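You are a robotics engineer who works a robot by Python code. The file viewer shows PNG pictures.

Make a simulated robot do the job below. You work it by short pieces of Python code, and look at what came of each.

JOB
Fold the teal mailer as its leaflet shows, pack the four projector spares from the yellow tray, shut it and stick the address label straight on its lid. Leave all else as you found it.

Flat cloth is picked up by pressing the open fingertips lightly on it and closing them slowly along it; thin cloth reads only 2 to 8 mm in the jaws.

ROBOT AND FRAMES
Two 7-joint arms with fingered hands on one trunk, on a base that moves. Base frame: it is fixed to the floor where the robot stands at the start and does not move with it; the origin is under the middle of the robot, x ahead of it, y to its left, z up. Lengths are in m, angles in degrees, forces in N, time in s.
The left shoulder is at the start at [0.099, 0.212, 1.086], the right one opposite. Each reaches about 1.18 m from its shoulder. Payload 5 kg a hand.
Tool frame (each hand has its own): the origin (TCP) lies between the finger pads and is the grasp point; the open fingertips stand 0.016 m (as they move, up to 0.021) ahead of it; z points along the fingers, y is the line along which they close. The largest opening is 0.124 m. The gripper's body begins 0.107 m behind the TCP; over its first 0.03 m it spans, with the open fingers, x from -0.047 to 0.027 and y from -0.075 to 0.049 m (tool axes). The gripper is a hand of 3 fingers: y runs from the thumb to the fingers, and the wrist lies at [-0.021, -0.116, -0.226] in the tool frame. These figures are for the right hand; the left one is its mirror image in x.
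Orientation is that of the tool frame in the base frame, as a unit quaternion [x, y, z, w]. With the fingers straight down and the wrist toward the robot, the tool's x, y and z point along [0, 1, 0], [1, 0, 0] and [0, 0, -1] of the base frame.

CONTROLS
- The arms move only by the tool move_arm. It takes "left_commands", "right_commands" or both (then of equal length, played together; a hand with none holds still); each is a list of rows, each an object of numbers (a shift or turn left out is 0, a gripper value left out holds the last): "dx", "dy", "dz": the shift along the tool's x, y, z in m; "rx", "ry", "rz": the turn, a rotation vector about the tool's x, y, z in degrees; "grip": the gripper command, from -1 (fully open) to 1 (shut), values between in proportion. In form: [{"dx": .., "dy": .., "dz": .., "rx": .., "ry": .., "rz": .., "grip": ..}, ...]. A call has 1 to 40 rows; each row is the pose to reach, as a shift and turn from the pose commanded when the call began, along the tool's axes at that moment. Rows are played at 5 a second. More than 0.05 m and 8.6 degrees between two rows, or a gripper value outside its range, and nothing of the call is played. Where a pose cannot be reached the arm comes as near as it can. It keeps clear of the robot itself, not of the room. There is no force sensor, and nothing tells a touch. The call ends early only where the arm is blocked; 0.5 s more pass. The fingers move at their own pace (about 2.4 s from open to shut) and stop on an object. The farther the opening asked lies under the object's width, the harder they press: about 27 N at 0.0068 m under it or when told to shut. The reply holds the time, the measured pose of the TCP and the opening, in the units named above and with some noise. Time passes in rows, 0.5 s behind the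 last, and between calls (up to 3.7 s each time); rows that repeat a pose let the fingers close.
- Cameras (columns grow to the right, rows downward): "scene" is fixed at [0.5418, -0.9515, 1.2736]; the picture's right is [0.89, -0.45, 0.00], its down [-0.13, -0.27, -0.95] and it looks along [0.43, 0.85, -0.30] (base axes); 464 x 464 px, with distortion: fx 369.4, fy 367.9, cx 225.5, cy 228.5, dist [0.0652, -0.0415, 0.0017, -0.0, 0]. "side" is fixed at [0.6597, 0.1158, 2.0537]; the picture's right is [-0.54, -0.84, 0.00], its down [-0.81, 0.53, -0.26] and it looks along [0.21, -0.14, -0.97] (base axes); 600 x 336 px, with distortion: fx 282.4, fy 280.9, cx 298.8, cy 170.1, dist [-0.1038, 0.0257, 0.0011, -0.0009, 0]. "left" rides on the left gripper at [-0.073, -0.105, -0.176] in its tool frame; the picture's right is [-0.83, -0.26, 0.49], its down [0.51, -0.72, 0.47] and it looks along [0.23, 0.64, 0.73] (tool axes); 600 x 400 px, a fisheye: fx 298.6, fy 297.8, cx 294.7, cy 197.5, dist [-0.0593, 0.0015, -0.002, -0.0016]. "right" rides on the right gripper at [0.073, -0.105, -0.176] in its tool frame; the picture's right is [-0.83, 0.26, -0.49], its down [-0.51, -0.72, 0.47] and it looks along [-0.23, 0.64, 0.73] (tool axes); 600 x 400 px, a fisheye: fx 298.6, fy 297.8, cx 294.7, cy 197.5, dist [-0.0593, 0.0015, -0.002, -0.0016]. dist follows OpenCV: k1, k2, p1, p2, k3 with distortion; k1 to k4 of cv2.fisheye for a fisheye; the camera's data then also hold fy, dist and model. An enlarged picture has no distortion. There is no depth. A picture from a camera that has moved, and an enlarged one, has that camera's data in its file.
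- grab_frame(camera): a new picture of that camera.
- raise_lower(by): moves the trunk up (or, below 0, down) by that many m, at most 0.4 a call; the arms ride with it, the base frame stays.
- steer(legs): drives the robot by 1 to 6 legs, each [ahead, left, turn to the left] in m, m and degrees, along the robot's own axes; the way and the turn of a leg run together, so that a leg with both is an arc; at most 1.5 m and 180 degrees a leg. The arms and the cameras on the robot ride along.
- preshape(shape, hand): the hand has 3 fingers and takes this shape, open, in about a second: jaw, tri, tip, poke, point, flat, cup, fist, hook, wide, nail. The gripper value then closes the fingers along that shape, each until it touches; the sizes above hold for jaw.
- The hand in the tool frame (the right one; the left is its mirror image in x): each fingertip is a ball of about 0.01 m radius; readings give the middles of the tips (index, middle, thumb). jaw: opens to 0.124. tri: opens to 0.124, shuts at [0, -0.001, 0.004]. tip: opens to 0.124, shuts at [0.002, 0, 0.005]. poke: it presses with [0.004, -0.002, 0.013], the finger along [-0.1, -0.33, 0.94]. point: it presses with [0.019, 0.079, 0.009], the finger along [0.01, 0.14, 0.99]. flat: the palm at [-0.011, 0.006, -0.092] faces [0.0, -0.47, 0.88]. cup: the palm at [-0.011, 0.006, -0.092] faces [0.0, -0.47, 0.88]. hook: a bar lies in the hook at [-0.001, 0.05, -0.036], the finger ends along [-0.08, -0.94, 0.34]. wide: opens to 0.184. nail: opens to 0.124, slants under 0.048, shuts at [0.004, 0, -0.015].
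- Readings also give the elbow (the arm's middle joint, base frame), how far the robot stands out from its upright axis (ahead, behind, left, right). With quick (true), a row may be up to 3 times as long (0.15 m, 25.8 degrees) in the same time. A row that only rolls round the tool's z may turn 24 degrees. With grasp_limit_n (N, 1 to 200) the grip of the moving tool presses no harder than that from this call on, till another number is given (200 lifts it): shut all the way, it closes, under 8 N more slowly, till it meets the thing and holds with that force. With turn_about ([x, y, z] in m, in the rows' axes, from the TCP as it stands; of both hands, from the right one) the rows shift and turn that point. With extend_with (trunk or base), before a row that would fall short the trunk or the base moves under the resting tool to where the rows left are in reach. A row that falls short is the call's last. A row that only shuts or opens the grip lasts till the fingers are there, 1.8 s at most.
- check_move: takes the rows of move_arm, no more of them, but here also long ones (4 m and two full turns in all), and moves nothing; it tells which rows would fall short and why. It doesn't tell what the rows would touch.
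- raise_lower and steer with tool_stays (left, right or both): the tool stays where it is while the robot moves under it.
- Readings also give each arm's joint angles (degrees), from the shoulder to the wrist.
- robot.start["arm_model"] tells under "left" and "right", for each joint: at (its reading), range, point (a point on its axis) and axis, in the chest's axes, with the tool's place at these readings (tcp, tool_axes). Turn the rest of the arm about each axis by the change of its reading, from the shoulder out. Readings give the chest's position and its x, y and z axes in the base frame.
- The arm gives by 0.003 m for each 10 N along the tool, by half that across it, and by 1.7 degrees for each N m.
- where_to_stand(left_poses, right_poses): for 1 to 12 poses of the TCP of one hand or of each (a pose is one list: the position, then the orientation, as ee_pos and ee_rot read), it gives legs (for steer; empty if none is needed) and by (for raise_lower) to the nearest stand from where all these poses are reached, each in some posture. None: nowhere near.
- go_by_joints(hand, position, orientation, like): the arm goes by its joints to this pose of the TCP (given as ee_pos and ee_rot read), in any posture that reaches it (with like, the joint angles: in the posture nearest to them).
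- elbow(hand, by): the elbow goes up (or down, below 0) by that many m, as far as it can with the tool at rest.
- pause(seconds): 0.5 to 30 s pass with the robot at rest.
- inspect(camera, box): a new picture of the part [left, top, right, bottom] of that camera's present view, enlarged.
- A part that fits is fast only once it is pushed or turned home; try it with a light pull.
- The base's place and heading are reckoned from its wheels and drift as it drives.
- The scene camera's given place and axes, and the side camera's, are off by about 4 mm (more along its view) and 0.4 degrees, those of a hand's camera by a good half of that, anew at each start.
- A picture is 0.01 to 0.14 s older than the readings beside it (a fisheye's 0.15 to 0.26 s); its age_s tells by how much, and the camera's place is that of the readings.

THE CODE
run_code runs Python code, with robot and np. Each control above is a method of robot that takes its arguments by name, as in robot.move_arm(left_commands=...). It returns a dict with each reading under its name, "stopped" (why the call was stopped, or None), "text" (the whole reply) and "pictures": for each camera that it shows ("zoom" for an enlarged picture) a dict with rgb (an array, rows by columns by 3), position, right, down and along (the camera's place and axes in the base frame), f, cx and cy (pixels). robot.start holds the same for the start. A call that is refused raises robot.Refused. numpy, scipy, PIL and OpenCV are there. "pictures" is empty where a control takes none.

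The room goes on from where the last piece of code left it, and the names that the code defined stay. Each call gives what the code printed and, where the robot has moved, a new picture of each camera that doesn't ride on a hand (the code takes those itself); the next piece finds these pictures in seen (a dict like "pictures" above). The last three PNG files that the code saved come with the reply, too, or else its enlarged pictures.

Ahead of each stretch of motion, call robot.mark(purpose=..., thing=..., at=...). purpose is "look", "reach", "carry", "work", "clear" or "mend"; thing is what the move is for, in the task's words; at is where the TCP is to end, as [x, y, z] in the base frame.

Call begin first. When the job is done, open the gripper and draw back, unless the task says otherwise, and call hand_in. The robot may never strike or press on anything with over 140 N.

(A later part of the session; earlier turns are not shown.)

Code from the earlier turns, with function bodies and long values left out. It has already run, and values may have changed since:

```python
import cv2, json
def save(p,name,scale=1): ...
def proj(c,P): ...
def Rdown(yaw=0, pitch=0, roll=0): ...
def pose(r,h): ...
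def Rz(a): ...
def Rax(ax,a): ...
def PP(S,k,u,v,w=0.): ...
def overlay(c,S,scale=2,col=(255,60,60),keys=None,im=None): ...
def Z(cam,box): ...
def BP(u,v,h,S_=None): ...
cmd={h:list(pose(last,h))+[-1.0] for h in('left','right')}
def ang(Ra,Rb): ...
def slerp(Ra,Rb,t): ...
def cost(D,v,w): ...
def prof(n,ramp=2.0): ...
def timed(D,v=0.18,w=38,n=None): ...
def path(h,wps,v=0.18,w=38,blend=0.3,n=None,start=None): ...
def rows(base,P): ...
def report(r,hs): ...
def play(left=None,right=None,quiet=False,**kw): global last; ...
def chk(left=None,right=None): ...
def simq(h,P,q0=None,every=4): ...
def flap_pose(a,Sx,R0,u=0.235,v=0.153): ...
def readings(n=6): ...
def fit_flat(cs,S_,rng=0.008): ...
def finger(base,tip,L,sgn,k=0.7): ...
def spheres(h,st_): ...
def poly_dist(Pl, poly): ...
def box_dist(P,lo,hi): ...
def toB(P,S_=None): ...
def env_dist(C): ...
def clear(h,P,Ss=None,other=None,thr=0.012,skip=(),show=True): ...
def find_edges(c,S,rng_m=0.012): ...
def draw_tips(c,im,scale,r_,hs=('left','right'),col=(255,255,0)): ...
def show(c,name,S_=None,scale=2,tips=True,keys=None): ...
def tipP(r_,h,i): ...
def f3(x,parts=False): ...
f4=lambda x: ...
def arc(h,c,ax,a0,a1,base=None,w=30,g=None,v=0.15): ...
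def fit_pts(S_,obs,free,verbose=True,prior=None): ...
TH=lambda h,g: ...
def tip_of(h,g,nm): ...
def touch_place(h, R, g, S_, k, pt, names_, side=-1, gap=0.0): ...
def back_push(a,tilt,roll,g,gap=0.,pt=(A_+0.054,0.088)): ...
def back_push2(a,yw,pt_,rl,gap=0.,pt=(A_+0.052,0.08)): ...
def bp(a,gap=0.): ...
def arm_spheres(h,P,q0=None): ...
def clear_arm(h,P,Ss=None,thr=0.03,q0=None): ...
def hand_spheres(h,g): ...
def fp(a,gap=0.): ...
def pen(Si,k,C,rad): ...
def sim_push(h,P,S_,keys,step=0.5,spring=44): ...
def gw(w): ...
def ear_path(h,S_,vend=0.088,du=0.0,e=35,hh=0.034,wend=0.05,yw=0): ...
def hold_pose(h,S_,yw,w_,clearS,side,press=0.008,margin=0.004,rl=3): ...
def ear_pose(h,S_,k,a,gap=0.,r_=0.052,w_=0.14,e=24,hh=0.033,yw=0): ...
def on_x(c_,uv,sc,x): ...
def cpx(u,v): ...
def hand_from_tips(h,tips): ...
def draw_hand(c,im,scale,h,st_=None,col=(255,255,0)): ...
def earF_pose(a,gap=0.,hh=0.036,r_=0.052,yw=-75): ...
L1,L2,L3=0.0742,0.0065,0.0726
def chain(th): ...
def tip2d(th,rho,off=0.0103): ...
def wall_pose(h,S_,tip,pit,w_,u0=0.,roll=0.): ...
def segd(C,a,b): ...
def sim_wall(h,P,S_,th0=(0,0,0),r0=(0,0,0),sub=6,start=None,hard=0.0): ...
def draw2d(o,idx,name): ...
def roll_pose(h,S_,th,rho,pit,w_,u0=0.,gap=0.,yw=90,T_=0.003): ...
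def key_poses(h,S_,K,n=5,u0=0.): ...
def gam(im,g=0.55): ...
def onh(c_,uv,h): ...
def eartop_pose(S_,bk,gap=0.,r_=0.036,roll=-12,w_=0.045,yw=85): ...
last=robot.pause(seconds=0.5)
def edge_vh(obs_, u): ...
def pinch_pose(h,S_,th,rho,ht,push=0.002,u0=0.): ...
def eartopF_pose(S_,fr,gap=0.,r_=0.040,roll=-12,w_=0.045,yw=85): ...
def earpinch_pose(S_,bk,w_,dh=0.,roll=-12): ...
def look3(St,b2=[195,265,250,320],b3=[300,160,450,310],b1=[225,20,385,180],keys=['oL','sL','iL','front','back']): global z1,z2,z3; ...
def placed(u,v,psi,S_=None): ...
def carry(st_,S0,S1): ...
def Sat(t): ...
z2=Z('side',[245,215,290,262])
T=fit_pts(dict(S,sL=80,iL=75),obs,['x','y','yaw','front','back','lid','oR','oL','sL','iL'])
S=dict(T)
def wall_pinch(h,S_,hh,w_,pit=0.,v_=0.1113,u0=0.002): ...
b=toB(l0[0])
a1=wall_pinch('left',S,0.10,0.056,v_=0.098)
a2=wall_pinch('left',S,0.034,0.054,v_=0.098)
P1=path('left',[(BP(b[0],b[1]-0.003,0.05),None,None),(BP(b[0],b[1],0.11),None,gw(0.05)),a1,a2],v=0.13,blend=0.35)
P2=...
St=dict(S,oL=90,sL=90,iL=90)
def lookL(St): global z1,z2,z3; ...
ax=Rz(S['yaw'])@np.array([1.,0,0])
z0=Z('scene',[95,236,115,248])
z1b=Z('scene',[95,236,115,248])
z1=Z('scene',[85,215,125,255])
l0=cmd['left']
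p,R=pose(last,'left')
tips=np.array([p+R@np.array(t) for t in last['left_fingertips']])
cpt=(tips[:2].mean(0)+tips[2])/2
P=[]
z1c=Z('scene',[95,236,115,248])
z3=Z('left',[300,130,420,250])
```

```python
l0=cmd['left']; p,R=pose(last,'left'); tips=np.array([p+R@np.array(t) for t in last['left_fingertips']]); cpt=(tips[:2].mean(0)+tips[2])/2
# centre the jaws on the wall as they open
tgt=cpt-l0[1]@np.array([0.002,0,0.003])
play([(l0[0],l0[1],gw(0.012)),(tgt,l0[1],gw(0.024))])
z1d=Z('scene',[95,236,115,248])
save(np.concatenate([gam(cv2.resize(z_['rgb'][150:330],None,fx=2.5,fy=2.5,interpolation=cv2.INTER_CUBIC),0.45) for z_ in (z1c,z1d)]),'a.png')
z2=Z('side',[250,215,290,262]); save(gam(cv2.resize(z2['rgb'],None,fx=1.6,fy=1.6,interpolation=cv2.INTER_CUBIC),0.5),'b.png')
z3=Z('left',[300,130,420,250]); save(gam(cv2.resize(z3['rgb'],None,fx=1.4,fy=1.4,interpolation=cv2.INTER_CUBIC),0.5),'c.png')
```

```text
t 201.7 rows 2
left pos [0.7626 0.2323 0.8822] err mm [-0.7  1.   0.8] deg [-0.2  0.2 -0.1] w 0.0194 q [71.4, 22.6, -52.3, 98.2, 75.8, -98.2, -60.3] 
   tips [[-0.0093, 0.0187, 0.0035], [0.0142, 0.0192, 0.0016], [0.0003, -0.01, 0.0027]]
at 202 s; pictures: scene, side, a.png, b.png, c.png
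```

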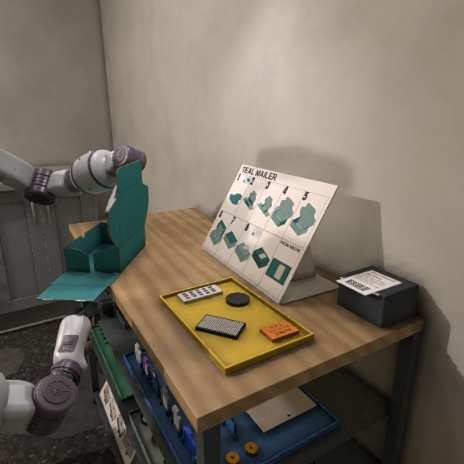

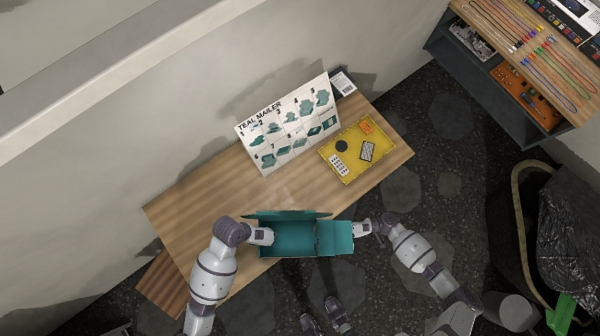

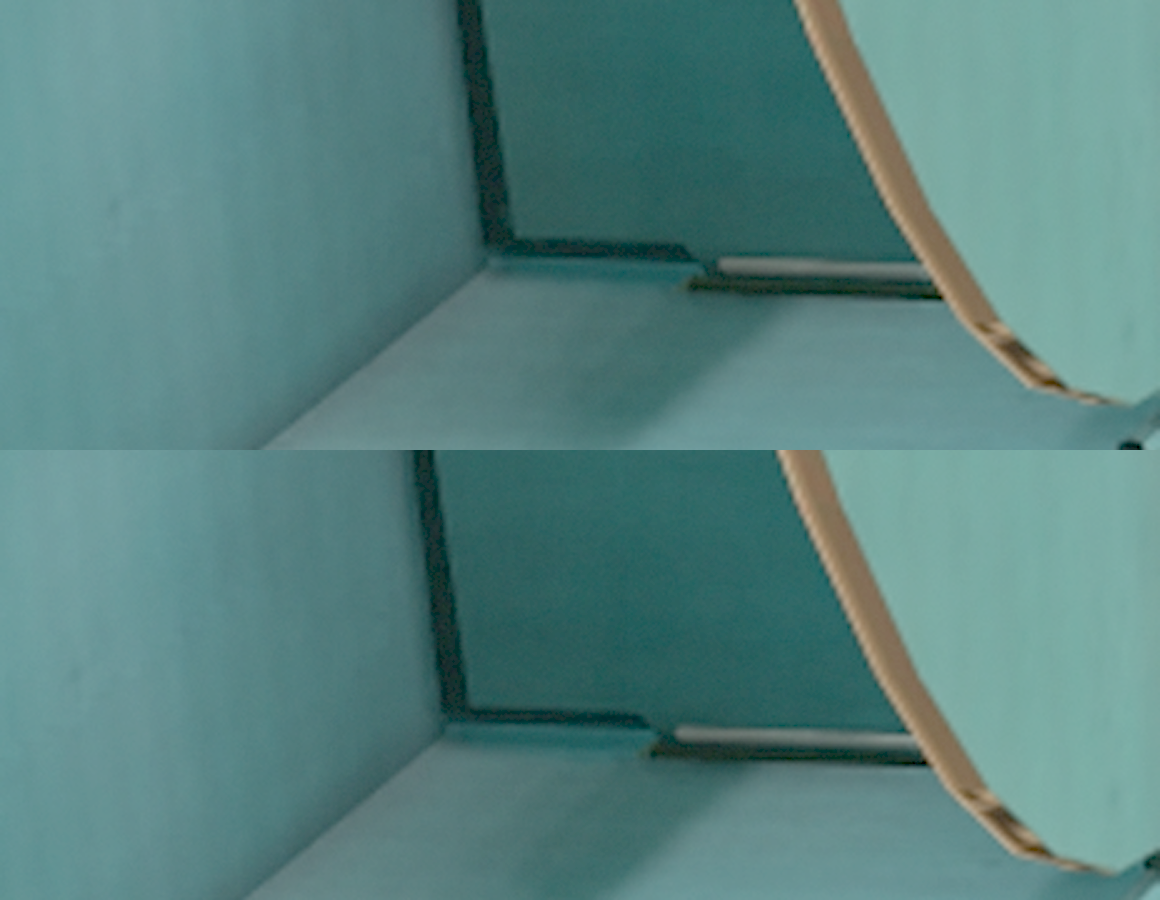

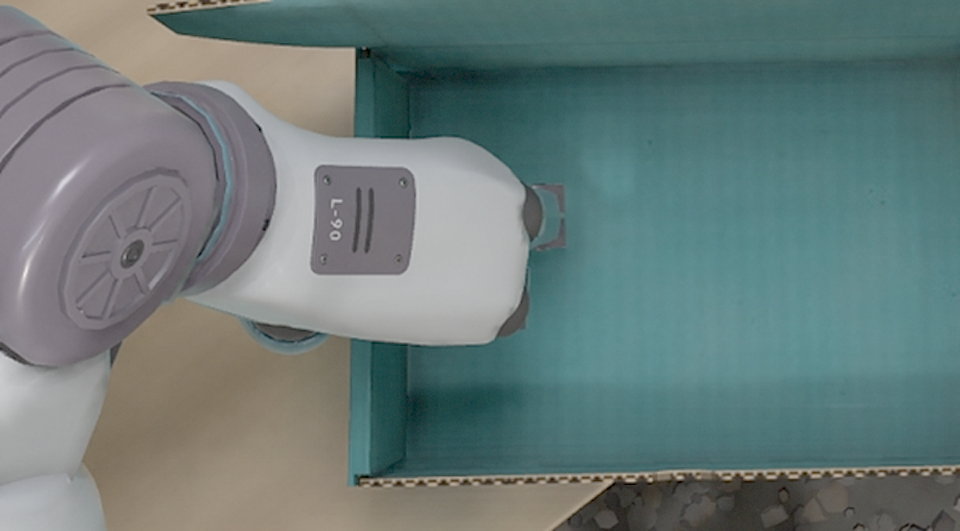

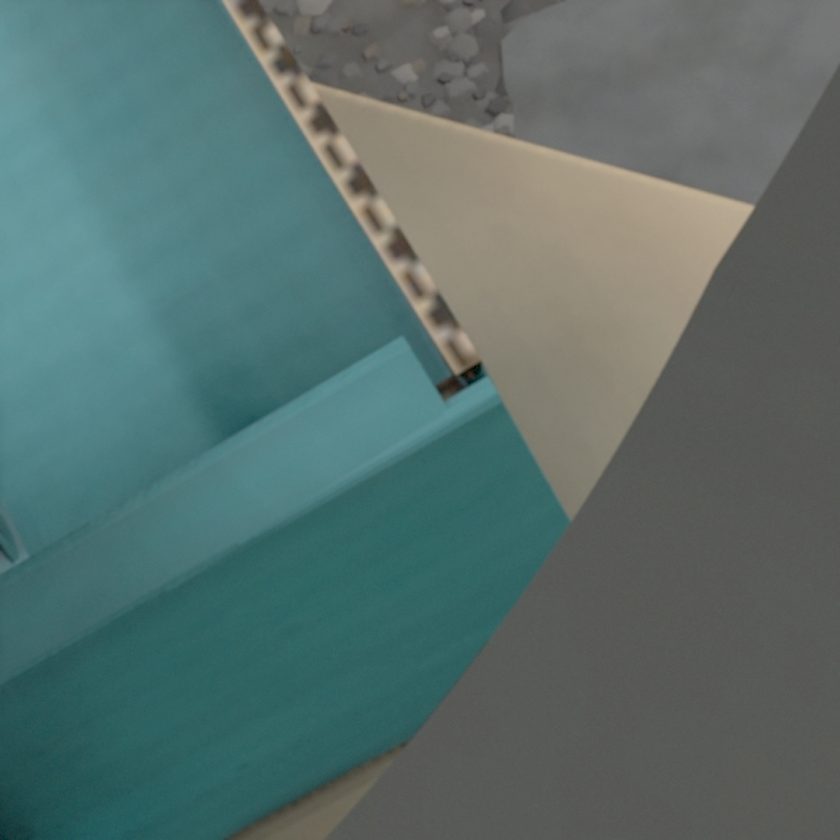

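```python
l0=cmd['left']
play([(l0[0],l0[1],gw(0.04))])
z1e=Z('scene',[95,236,115,248])
save(np.concatenate([gam(cv2.resize(z_['rgb'][150:330],None,fx=2.5,fy=2.5,interpolation=cv2.INTER_CUBIC),0.45) for z_ in (z1d,z1e)]),'a.png')
z2=Z('side',[250,215,290,262]); save(gam(cv2.resize(z2['rgb'],None,fx=1.6,fy=1.6,interpolation=cv2.INTER_CUBIC),0.5),'b.png')
z3=Z('left',[300,130,420,250]); save(gam(cv2.resize(z3['rgb'],None,fx=1.4,fy=1.4,interpolation=cv2.INTER_CUBIC),0.5),'c.png')
```

```text
t 203.9 rows 1
left pos [0.7627 0.2324 0.8825] err mm [-0.6  1.1  1.1] deg [-0.2  0.3 -0.2] w 0.0413 q [71.4, 22.6, -52.3, 98.2, 75.8, -98.2, -60.3] 
   tips [[-0.009, 0.0306, 0.0048], [0.0147, 0.0305, 0.0048], [-0.0002, -0.0308, 0.004]]
at 204 s; pictures: scene, side, a.png, b.png, c.png
```

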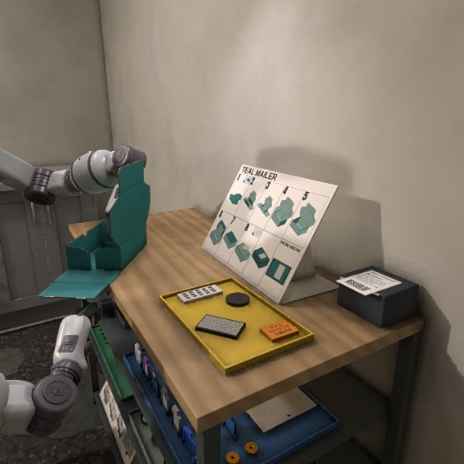

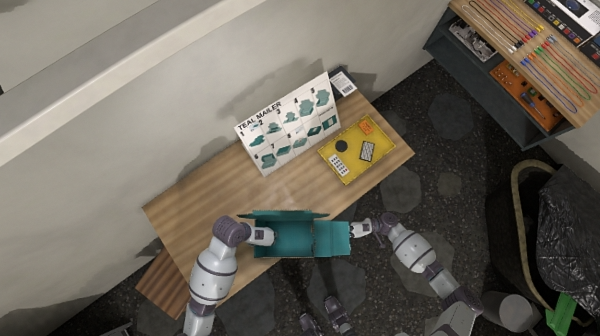

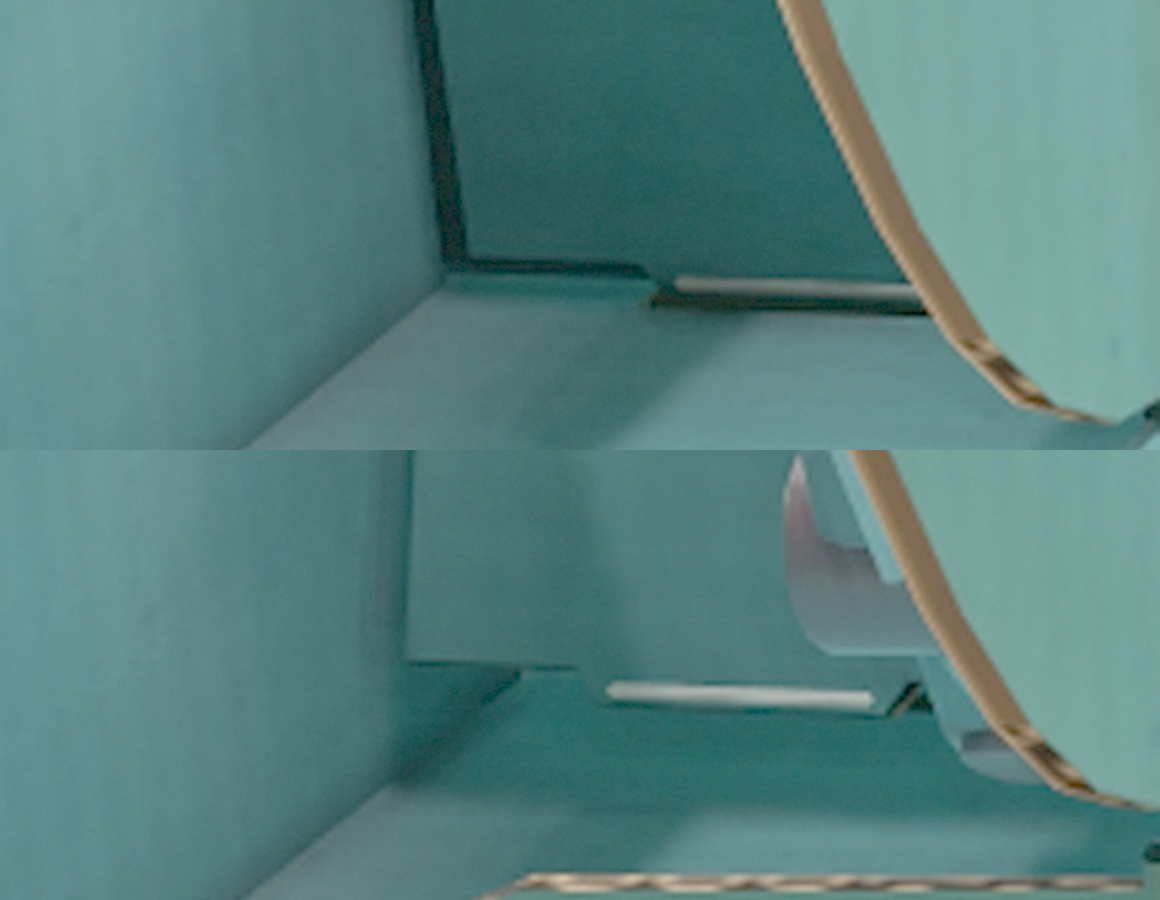

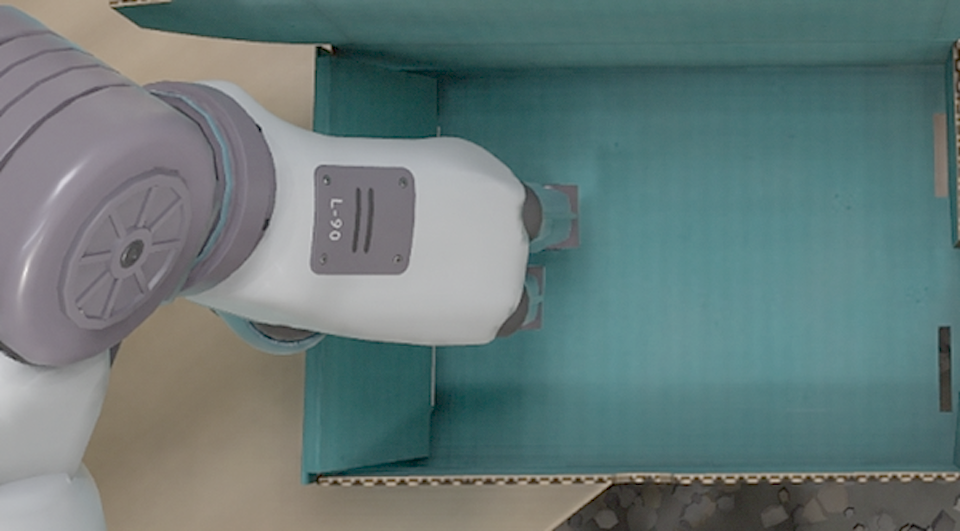

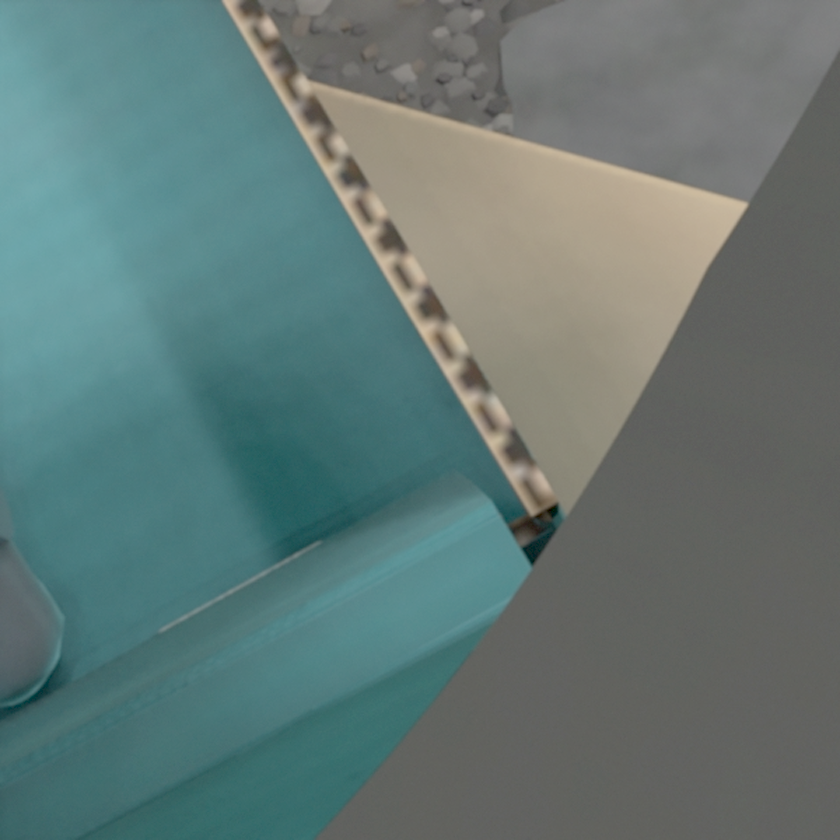

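```python
obs=[(z2,1.6,(302,482),'oL',(-0.0748,0.1888,-0.002)),(z2,1.6,(316,46),'oL',(0.0748,0.1888,-0.002)),(z2,1.6,(429,458),'iL',(-0.0678,0.2654,-0.002)),(z2,1.6,(433,404),'iL',(-0.0505,0.267,-0.002)),(z2,1.6,(318,480),'front',(-0.1458,0.1125,-0.001)),(z2,1.6,(945,327),'base',(-0.0235,-0.1088)),(z2,1.6,(946,411),'base',(-0.054,-0.1088)),(z2,1.6,(940,113),'base',(0.054,-0.1088)),(z3,1.4,(547,513),'front',(-0.1458,0.1125,-0.001)),(z3,1.4,(487,494),'sL',(-0.0711,0.1953,-0.002)),(z3,1.4,(322,542),'iL',(-0.0505,0.267,-0.002)),(z3,1.4,(160,631),'iL',(-0.027,0.267,-0.002))]
T=fit_pts(dict(S,oL=86,sL=75,iL=82),obs,['x','y','yaw','oL','sL','iL']); print(toB(T['O']))
p,R=pose(last,'left'); print([toB(p+R@np.array(t),T).round(4) for t in last['left_fingertips']])
S=dict(T)
def ridge_pose(h,S_,v_,hh,pit=8,w_=0.03,u0=0.0): return wall_pose(h,S_,(v_,hh),pit,w_,u0)
vr=toB(PP(S,'sL',0,0.1953,-0.002))[1]; print(vr)
hv=ridge_pose('left',S,vr-0.001,0.098); l0=cmd['left']; b=toB(l0[0])
P=path('left',[(BP(b[0],b[1]+0.005,0.075),None,None),(BP(b[0],b[1]+0.008,0.10),slerp(l0[1],hv[1],0.6),None),hv],v=0.10,blend=0.35)
clear('left',P,S,thr=0.004,skip=('base','table'))
play(P)
z2=Z('side',[250,215,290,262]); z3=Z('left',[260,170,420,330]); z1=Z('scene',[85,210,130,255])
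for z_,n_ in ((z2,'a.png'),(z3,'b.png'),(z1,'c.png')):
    im=gam(cv2.resize(z_['rgb'],None,fx=1.6,fy=1.6,interpolation=cv2.INTER_CUBIC),0.55); overlay(z_,S,1.6,im=im,keys=['oL','sL','iL','front']); save(im,n_)
```

```text
{'x': 0.7068, 'y': 0.1425, 'yaw': -33.3, 'oL': 87.8, 'sL': 110.7, 'iL': 47.3} res mm [0.7 0.3 2.2 0.4 0.8 1.  0.8 0.9 2.6 0.9 2.  1.6]
[-0.0041  0.0002  0.    ]
[array([-0.0109,  0.0767,  0.0188]), array([0.0127, 0.0772, 0.0188]), array([-0.0033,  0.1368,  0.032 ])]
0.1110297783844786
left 7 rows: iL/idxT 2@0, iL/midT 1@0
t 205.8 rows 7
left pos [0.7771 0.2584 0.9531] err mm [-0.6  0.9  1.3] deg [-0.3 -0.  -0.1] w 0.0307 q [70.6, 24.0, -40.6, 92.6, 94.4, -100.6, -66.9] 
   tips [[-0.008, 0.0216, 0.0046], [0.0149, 0.025, 0.0035], [-0.0002, -0.0214, 0.0022]]
at 206 s; pictures: scene, side, a.png, b.png, c.png
```

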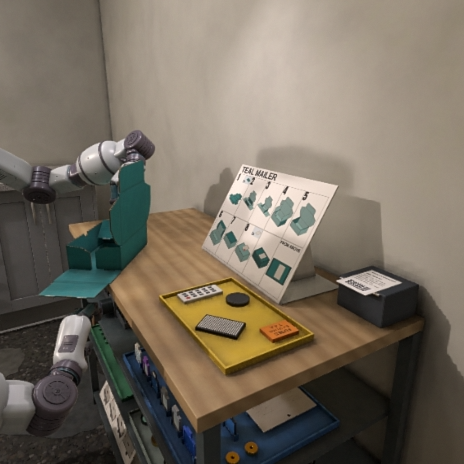

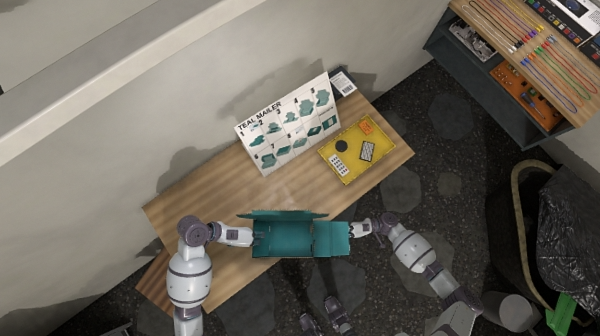

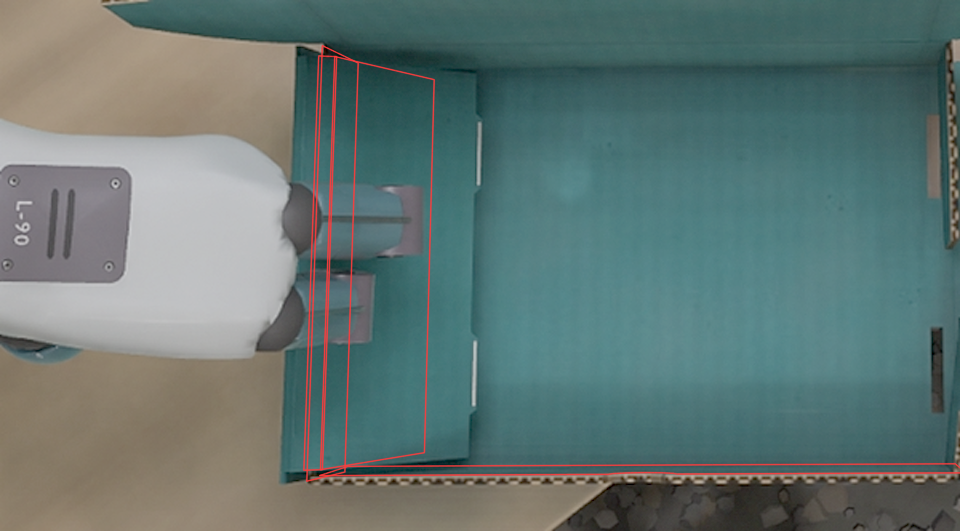

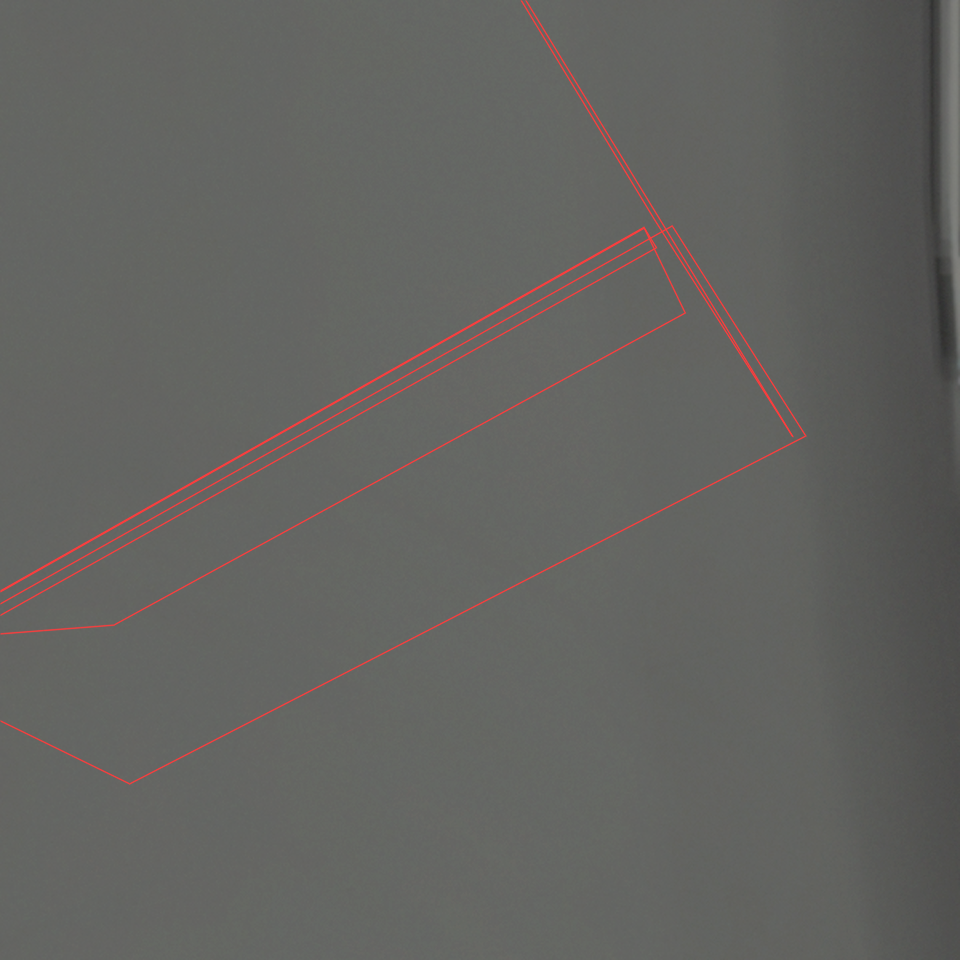

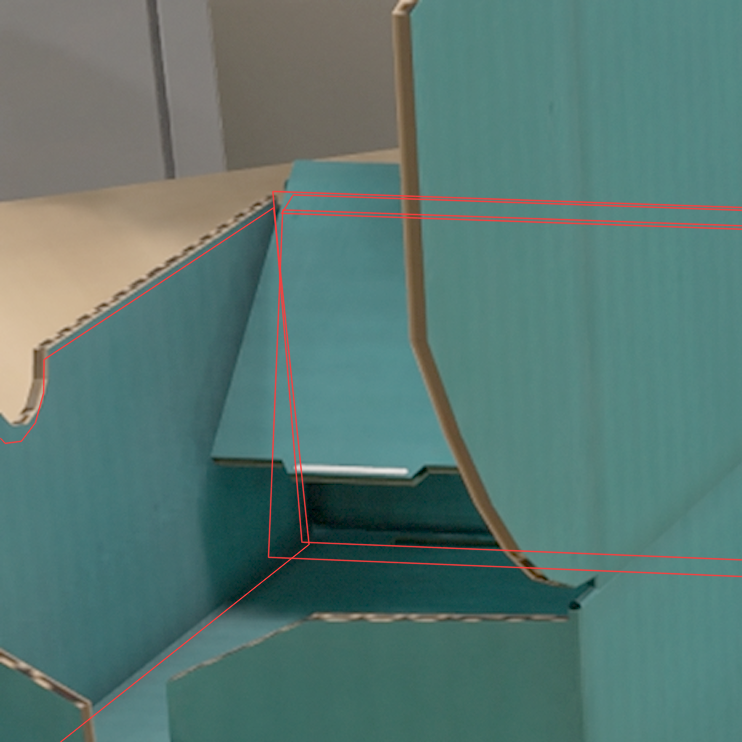

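```python
obs=[(z2,1.6,(282,483),'oL',(-0.0748,0.1888,-0.002)),(z2,1.6,(297,46),'oL',(0.0748,0.1888,-0.002)),(z2,1.6,(469,459),'iL',(-0.0678,0.2654,-0.002)),(z2,1.6,(476,71),'iL',(0.0678,0.2654,-0.002)),(z2,1.6,(306,480),'front',(-0.1458,0.1125,-0.001)),(z2,1.6,(937,328),'base',(-0.0235,-0.1088)),(z2,1.6,(938,412),'base',(-0.054,-0.1088)),(z2,1.6,(933,116),'base',(0.054,-0.1088)),
(z1,1.6,(294,161),'iL',(-0.0711,0.1953,-0.002)),(z1,1.6,(212,459),'iL',(-0.0678,0.2654,-0.002)),(z1,1.6,(275,198),'front',(-0.1458,0.1125,-0.001)),(z1,1.6,(285,186),'oL',(-0.0748,0.1888,-0.001)),(z1,1.6,(395,541),'base',(-0.054,0.1088)),(z1,1.6,(310,619),'eBR',(0.141,-0.1574,-0.001)),(z1,1.6,(42,347),'front',(-0.1458,0.012,-0.001))]
T=fit_pts(dict(S,oL=83,sL=50,iL=86),obs,['x','y','z','yaw','front','oL','sL','iL']); print(toB(T['O']))
for z_,n_ in ((z2,'a.png'),(z1,'c.png')):
    im=gam(cv2.resize(z_['rgb'],None,fx=1.6,fy=1.6,interpolation=cv2.INTER_CUBIC),0.55); overlay(z_,T,1.6,im=im,keys=['oL','sL','iL','front']); save(im,n_)
zz=Z('scene',[97,217,107,227]); save(gam(cv2.resize(zz['rgb'],None,fx=1.5,fy=1.5,interpolation=cv2.INTER_CUBIC),0.55),'b.png')
```

```text
{'x': 0.7078, 'y': 0.145, 'z': 0.8534, 'yaw': -33.4, 'front': 89.8, 'oL': 84.8, 'sL': 51.7, 'iL': 83.0} res mm [0.6 0.6 1.3 1.2 1.7 0.5 0.6 0.5 0.7 0.3 0.7 1.5 0.5 2.3 0.9]
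[-0.0005  0.0026  0.0006]
at 206 s; pictures: a.png, c.png, b.png
```

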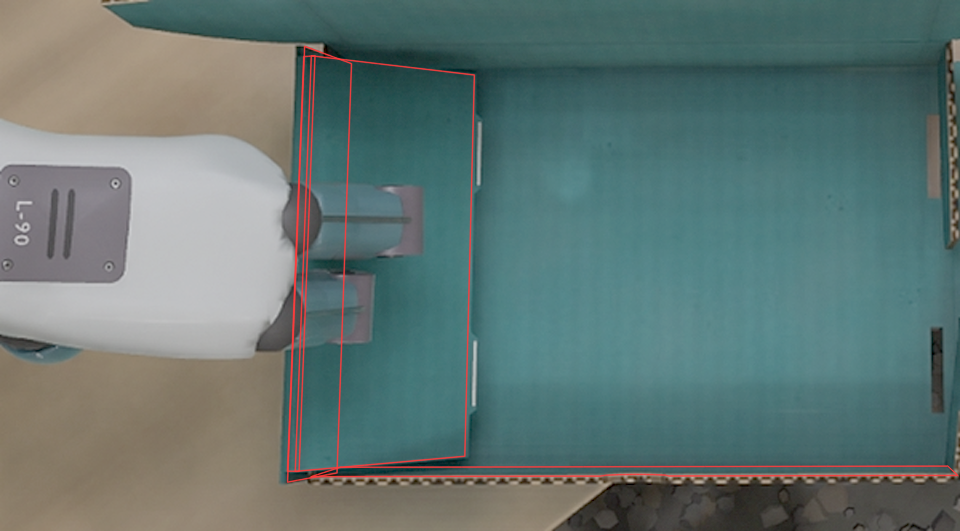

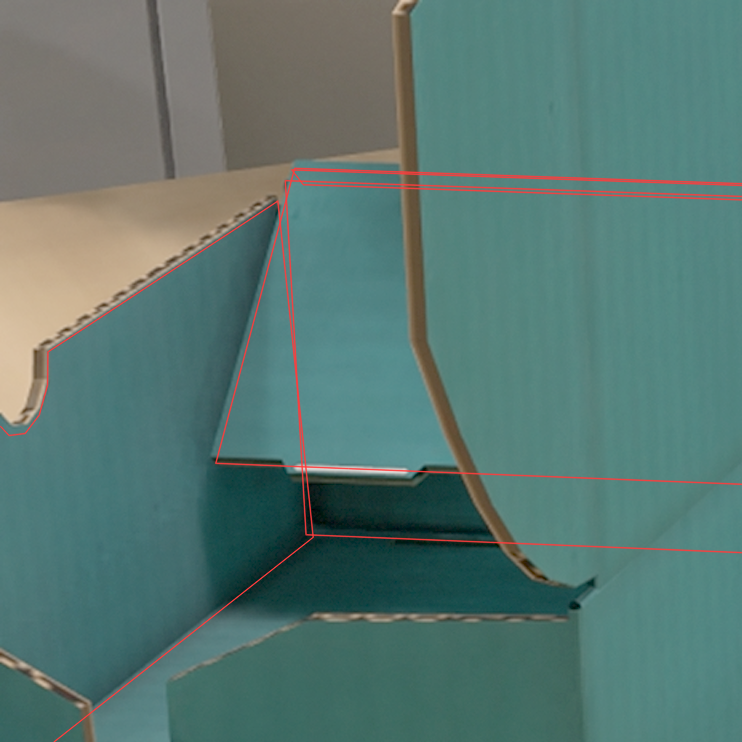

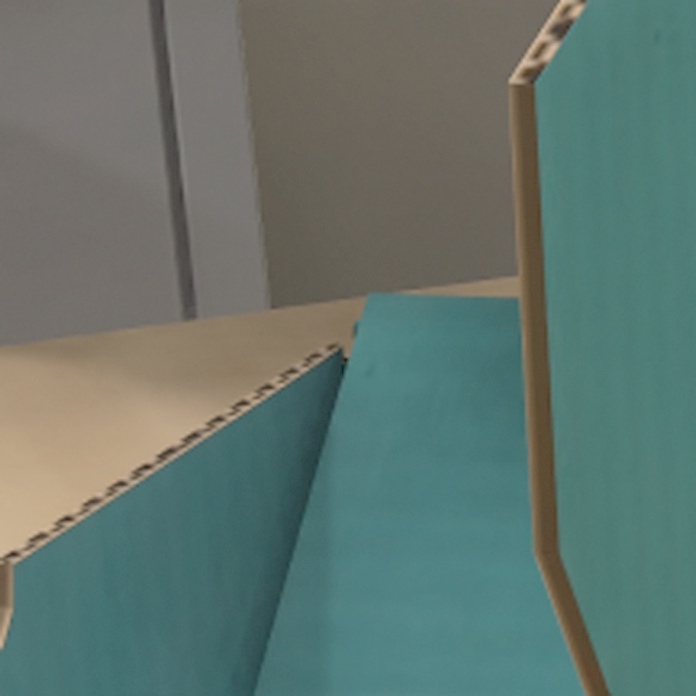

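```python
zs=[Z('side',[308,218,358,246]),Z('side',[308,232,358,260])]
from scipy.ndimage import map_coordinates
def rect(c_,S_,u0,u1,v0,v1,res=0.0001,h=0.):
    us=np.arange(u1,u0,-res); vs=np.arange(v1,v0,-res); V,U=np.meshgrid(vs,us); P_=S_['O']+np.stack([U,V,np.full_like(U,h)],-1)@Rz(S_['yaw']).T
    uv=proj(c_,P_.reshape(-1,3)); return np.stack([map_coordinates(c_['rgb'][...,k].astype(float),[uv[:,1],uv[:,0]],order=3,mode='nearest') for k in range(3)],-1).reshape(*U.shape,3),us,vs
S=dict(T); S['O']=np.array([T['O'][0],T['O'][1],0.8528])
im,us,vs=rect(zs[1],S,-0.085,-0.015,-0.275,-0.10,res=0.00015)
g=im.clip(0,255); g=((g-g.min())/(g.max()-g.min()))**0.6*255; g=g.astype(np.uint8).copy()
for v_ in (-0.1066,-0.111,-0.1146,-0.1888,-0.1953,-0.2654,-0.2679):
    x=int((vs[0]-v_)/0.00015); cv2.line(g,(x,0),(x,25),(255,0,0),1)
save(g,'a.png')
pr=im[(us<-0.028)&(us>-0.05)].mean((0,2)); pr2=im[(us<-0.056)&(us>-0.066)].mean((0,2))
for a_,b_ in ((-0.103,-0.12),(-0.184,-0.20),(-0.261,-0.272)):
    m=np.where((vs<a_)&(vs>b_))[0][::3]; print([(round(vs[i]*1000,1),int(pr[i]),int(pr2[i])) for i in m])
```

```text
[(np.float64(-103.1), 49, 38), (np.float64(-103.6), 49, 38), (np.float64(-104.0), 49, 38), (np.float64(-104.5), 49, 37), (np.float64(-104.9), 49, 37), (np.float64(-105.4), 50, 37), (np.float64(-105.8), 51, 37), (np.float64(-106.3), 48, 37), (np.float64(-106.7), 28, 37), (np.float64(-107.2), 11, 36), (np.float64(-107.6), 13, 36), (np.float64(-108.1), 15, 36), (np.float64(-108.5), 15, 36), (np.float64(-109.0), 15, 36), (np.float64(-109.4), 14, 36), (np.float64(-109.9), 14, 35), (np.float64(-110.3), 12, 35), (np.float64(-110.8), 11, 34), (np.float64(-111.2), 24, 35), (np.float64(-111.7), 40, 35), (np.float64(-112.1), 44, 32), (np.float64(-112.6), 43, 28), (np.float64(-113.0),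 42, 25), (np.float64(-113.5), 41, 25), (np.float64(-113.9), 41, 27), (np.float64(-114.4), 41, 28), (np.float64(-114.8), 39, 28), (np.float64(-115.3), 36, 28), (np.float64(-115.7), 34, 35), (np.float64(-116.2), 33, 47), (np.float64(-116.6), 31, 50), (np.float64(-117.1), 32, 46), (np.float64(-117.5), 36, 37), (np.float64(-118.0), 41, 42), (np.float64(-118.4), 45, 41), (np.float64(-118.9), 47, 40), (np.float64(-119.3), 50, 43), (np.float64(-119.8), 56, 37)]
[(np.float64(-184.1), 68, 71), (np.float64(-184.6), 67, 70), (np.float64(-185.0), 66, 69), (np.float64(-185.5), 65, 68), (np.float64(-185.9), 65, 68), (np.float64(-186.4), 65, 67), (np.float64(-186.8), 64, 67), (np.float64(-187.3), 63, 67), (np.float64(-187.7), 61, 65), (np.float64(-188.2), 60, 63), (np.float64(-188.6), 61, 61), (np.float64(-189.1), 64, 64), (np.float64(-189.5), 66, 67), (np.float64(-190.0), 66, 67), (np.float64(-190.4), 66, 68), (np.float64(-190.9), 67, 68), (np.float64(-191.3), 68, 69), (np.float64(-191.8), 68, 68), (np.float64(-192.2), 66, 67), (np.float64(-192.7), 65, 66), (np.float64(-193.1), 64, 66), (np.float64(-193.6), 64, 65), (np.float64(-194.0), 63, 66), (np.float64(-194.5), 62, 64), (np.float64(-194.9), 61, 62), (np.float64(-195.4), 61, 62), (np.float64(-195.8), 63, 64), (np.float64(-196.3), 65, 66), (np.float64(-196.7), 65, 66), (np.float64(-197.2), 65, 66), (np.float64(-197.6), 66, 67), (np.float64(-198.1), 66, 67), (np.float64(-198.5), 67, 67), (np.float64(-199.0), 68, 68), (np.float64(-199.4), 68, 69), (np.float64(-199.9), 69, 69)]
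[(np.float64(-261.1), 86, 84), (np.float64(-261.5), 87, 85), (np.float64(-262.0), 88, 86), (np.float64(-262.4), 88, 87), (np.float64(-262.9), 89, 88), (np.float64(-263.3), 88, 88), (np.float64(-263.8), 88, 88), (np.float64(-264.2), 88, 87), (np.float64(-264.7), 88, 87), (np.float64(-265.1), 88, 88), (np.float64(-265.6), 87, 89), (np.float64(-266.0), 88, 80), (np.float64(-266.5), 83, 55), (np.float64(-266.9), 83, 40), (np.float64(-267.4), 132, 40), (np.float64(-267.8), 193, 40), (np.float64(-268.3), 185, 38), (np.float64(-268.7), 117, 37), (np.float64(-269.2), 56, 36), (np.float64(-269.6), 28, 35), (np.float64(-270.1), 25, 35), (np.float64(-270.5), 28, 35), (np.float64(-271.0), 28, 35), (np.float64(-271.4), 28, 36), (np.float64(-271.9), 27, 36)]
at 206 s; pictures: a.png
```

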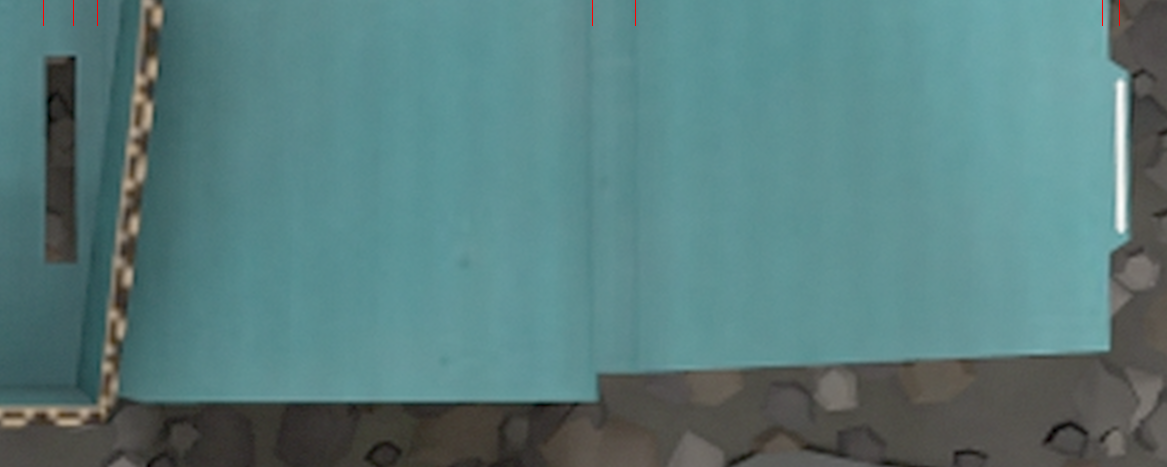

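```python
import inspect as _i
print(S)
print(cmd)
c1=Z('side',[225,180,365,310]); c2=Z('scene',[30,150,190,310])
```

```text
{'O': array([0.7078, 0.145 , 0.8528]), 'yaw': np.float64(-33.386693016365804), 'back': np.float64(85.42348976793133), 'lid': np.float64(3.9305129391060256), 'fL': np.float64(1.9298540365334922), 'front': np.float64(89.77132558639586), 'eFR': 88.0, 'eBR': 90.0, 'eBL': 90.0, 'eFL': 90.0, 'oL': np.float64(84.80567882587951), 'sL': np.float64(51.70458884628538), 'iL': np.float64(83.0247086996002), 'oR': np.float64(0.018903815842174473)}
{'left': [array([0.7777, 0.2575, 0.9518]), array([[ 0.8362, -0.5431, -0.0763],
       [-0.5484, -0.8281, -0.1164],
       [ 0.    ,  0.1392, -0.9903]]), np.float64(0.6739130434782609)], 'right': [array([ 0.6078, -0.0507,  0.7296]), array([[-0.8798,  0.2232,  0.4197],
       [ 0.4754,  0.413 ,  0.7768],
       [ 0.    ,  0.8829, -0.4695]]), np.float64(0.4565217391304347)]}
at 206 s; pictures: 404_zoom.png, 405_zoom.png
```

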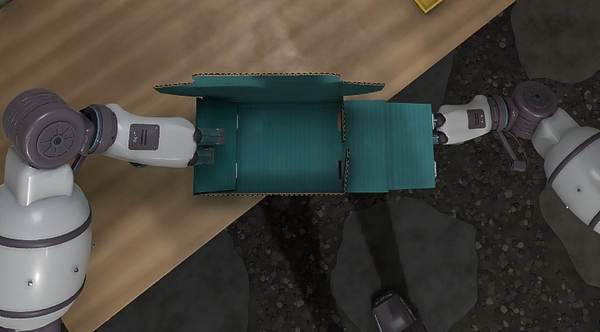

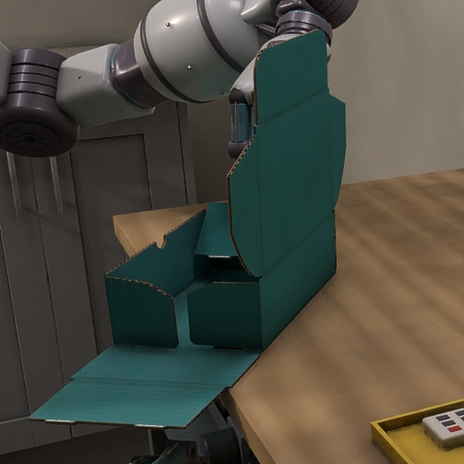

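```python
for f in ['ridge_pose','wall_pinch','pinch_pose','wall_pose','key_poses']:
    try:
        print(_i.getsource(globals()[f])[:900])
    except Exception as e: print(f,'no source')
print(L1,L2,L3)
c1=Z('side',[250,215,310,265]); c2=Z('scene',[75,205,135,265])
```

```text
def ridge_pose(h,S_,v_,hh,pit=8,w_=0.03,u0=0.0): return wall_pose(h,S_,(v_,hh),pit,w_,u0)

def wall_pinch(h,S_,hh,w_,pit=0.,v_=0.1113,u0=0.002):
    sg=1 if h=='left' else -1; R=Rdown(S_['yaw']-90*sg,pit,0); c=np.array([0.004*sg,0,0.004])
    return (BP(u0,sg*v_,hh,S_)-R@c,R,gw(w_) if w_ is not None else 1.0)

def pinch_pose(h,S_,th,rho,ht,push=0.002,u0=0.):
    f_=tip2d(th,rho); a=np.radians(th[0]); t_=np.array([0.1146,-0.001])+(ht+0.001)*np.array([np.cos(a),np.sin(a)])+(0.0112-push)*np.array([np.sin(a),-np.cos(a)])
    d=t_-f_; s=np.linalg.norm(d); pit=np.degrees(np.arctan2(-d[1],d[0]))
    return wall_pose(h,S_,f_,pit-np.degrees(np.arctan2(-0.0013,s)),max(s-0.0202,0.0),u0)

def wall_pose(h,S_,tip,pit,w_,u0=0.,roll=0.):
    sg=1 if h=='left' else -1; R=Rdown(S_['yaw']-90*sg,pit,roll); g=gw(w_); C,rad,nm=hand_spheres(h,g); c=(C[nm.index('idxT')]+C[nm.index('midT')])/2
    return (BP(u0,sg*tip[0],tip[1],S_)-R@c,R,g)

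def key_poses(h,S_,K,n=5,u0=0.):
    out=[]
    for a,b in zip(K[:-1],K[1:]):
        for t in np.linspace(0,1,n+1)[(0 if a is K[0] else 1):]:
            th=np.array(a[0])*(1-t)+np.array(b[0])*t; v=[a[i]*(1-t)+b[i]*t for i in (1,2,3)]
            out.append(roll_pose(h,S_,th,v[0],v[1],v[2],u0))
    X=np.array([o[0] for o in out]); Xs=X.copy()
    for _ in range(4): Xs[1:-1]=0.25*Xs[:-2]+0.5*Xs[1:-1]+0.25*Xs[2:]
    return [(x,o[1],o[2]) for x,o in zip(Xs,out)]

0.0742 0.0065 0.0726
at 206 s; pictures: 406_zoom.png, 407_zoom.png
```

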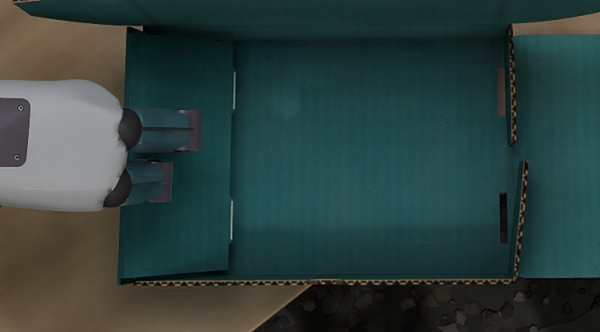

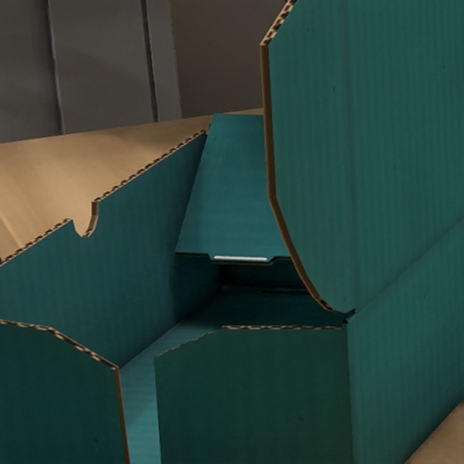

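```python
U0=0.010
seq=[((85,51,83),0.024,0.063,-0.003),((90,54,87),0.0235,0.061,0.001),((90,62,95),0.022,0.059,0.002),((90,70,100),0.020,0.057,0.002),((90,77,103),0.019,0.055,0.002)]
W=[pinch_pose('left',S,th,rho,ht,push,U0) for th,rho,ht,push in seq]
for w_ in W: print(np.round(toB(w_[0],S),4), np.round(w_[1][:,2],2), round((1-w_[2])/2*0.184,4))
pre=(W[0][0]+np.array([0,0,0.02]),W[0][1],W[0][2])
print(np.round(toB(cmd['left'][0],S),4))
P1=path('left',[pre,W[0]],v=0.07,w=25)
clear('left',P1,S,thr=0.012)
S2=dict(S,oL=90,sL=77,iL=103)
clear('left',[W[-1]],S2,thr=0.02)
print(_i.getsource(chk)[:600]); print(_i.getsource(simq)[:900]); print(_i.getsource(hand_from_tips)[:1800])
```

```text
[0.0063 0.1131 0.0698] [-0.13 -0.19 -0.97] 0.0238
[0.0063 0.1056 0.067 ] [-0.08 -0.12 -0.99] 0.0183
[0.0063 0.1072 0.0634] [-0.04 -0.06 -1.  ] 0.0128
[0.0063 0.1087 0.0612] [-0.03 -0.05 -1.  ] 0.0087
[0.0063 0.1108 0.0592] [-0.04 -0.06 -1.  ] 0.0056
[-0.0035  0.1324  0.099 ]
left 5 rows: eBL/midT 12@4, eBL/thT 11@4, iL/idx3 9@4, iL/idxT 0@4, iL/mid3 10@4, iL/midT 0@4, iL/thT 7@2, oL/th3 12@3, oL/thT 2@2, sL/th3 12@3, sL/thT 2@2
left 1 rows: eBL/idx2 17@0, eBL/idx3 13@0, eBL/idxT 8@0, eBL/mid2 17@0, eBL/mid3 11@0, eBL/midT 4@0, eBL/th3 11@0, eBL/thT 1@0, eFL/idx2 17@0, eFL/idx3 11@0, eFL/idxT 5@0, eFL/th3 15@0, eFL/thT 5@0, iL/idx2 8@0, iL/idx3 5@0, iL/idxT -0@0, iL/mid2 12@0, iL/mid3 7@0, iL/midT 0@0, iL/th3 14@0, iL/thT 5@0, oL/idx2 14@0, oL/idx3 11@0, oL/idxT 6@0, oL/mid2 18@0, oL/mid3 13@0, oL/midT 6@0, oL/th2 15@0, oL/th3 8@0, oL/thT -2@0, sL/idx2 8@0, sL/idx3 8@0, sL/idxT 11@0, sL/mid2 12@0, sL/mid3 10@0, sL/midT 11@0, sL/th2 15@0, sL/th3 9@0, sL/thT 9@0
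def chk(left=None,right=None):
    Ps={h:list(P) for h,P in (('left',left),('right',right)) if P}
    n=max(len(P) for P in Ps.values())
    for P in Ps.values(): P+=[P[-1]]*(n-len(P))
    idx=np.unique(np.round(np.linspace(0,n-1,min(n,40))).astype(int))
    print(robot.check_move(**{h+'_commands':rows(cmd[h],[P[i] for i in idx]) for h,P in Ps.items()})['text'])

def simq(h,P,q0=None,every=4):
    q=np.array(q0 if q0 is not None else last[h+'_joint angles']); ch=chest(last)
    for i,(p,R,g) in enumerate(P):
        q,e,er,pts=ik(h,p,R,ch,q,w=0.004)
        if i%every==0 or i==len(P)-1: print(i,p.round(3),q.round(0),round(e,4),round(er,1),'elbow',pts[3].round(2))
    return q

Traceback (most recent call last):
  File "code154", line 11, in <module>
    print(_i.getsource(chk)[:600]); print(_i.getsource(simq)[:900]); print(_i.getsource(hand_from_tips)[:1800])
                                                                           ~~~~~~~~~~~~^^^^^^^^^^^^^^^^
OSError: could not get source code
at 206 s; pictures: none, as the robot has not moved
```

```python
robot.mark(purpose='mend',thing='left inner side panel of the mailer',at=[float(x) for x in W[-1][0]])
P=path('left',W,v=0.05,w=25)
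P=P+[(P[-1][0],P[-1][1],1.0)]
clear('left',P[:5],S,thr=0.004)
play(left=P,grasp_limit_n=40)
print(last['left_width'],last['left_fingertips'])
c1=Z('side',[250,215,310,265]); c2=Z('scene',[85,226,125,256]); c3=Z('scene',[75,205,135,265])
```

```text
left 5 rows: iL/idxT 0@4, iL/midT 0@4, oL/thT -3@4, sL/thT 3@4
t 208.5 rows 9
left pos [0.7741 0.2334 0.914 ] err mm [ 0.1 -0.7  2. ] deg [-0.2 -0.2  0. ] w 0.0185 q [69.7, 22.2, -44.1, 92.2, 88.8, -98.5, -67.3] 
   tips [[-0.0092, 0.0159, 0.0042], [0.0154, 0.0161, 0.0039], [0.0007, -0.0167, 0.0021]]
0.0185 [[-0.0092, 0.0159, 0.0042], [0.0154, 0.0161, 0.0039], [0.0007, -0.0167, 0.0021]]
at 209 s; pictures: scene, side, 409_zoom.png, 410_zoom.png, 411_zoom.png
```

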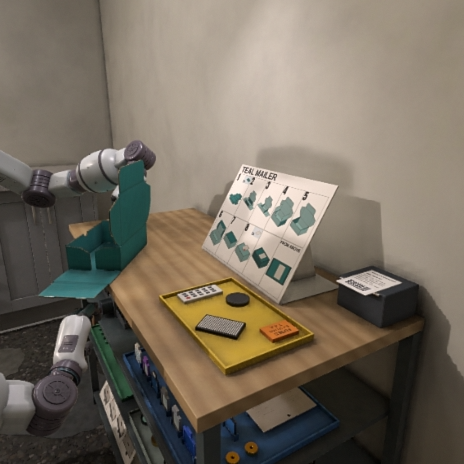

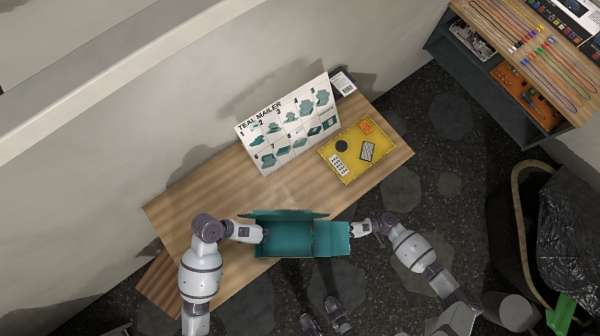

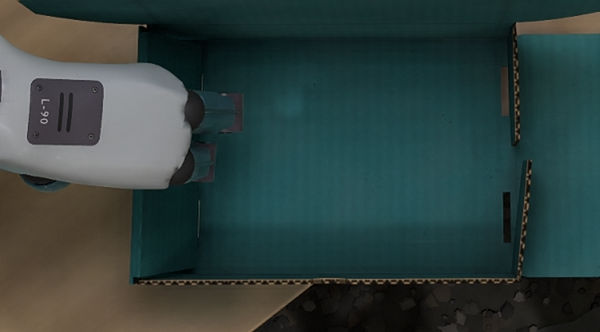

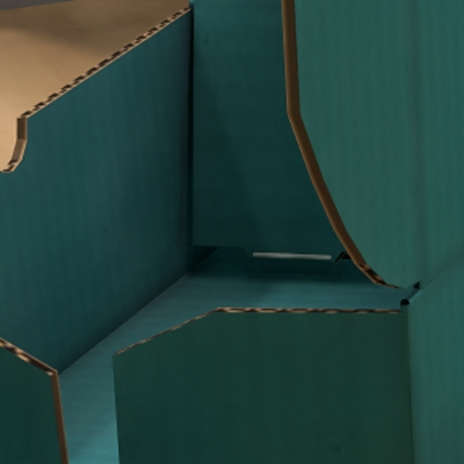

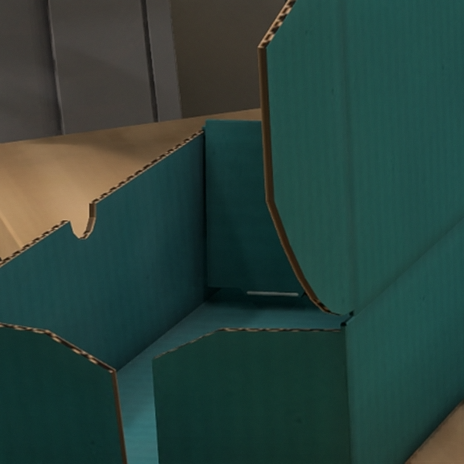

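```python
r=robot.grab_frame(camera='left'); print(r['text'][:900])
c1=Z('side',[250,215,310,265]); c2=Z('scene',[85,226,125,256])
save(r['pictures']['left']['rgb'],'l.png',2) if False else None
```

```text
taken
at 209 s; pictures: 414_zoom.png, 415_zoom.png
```

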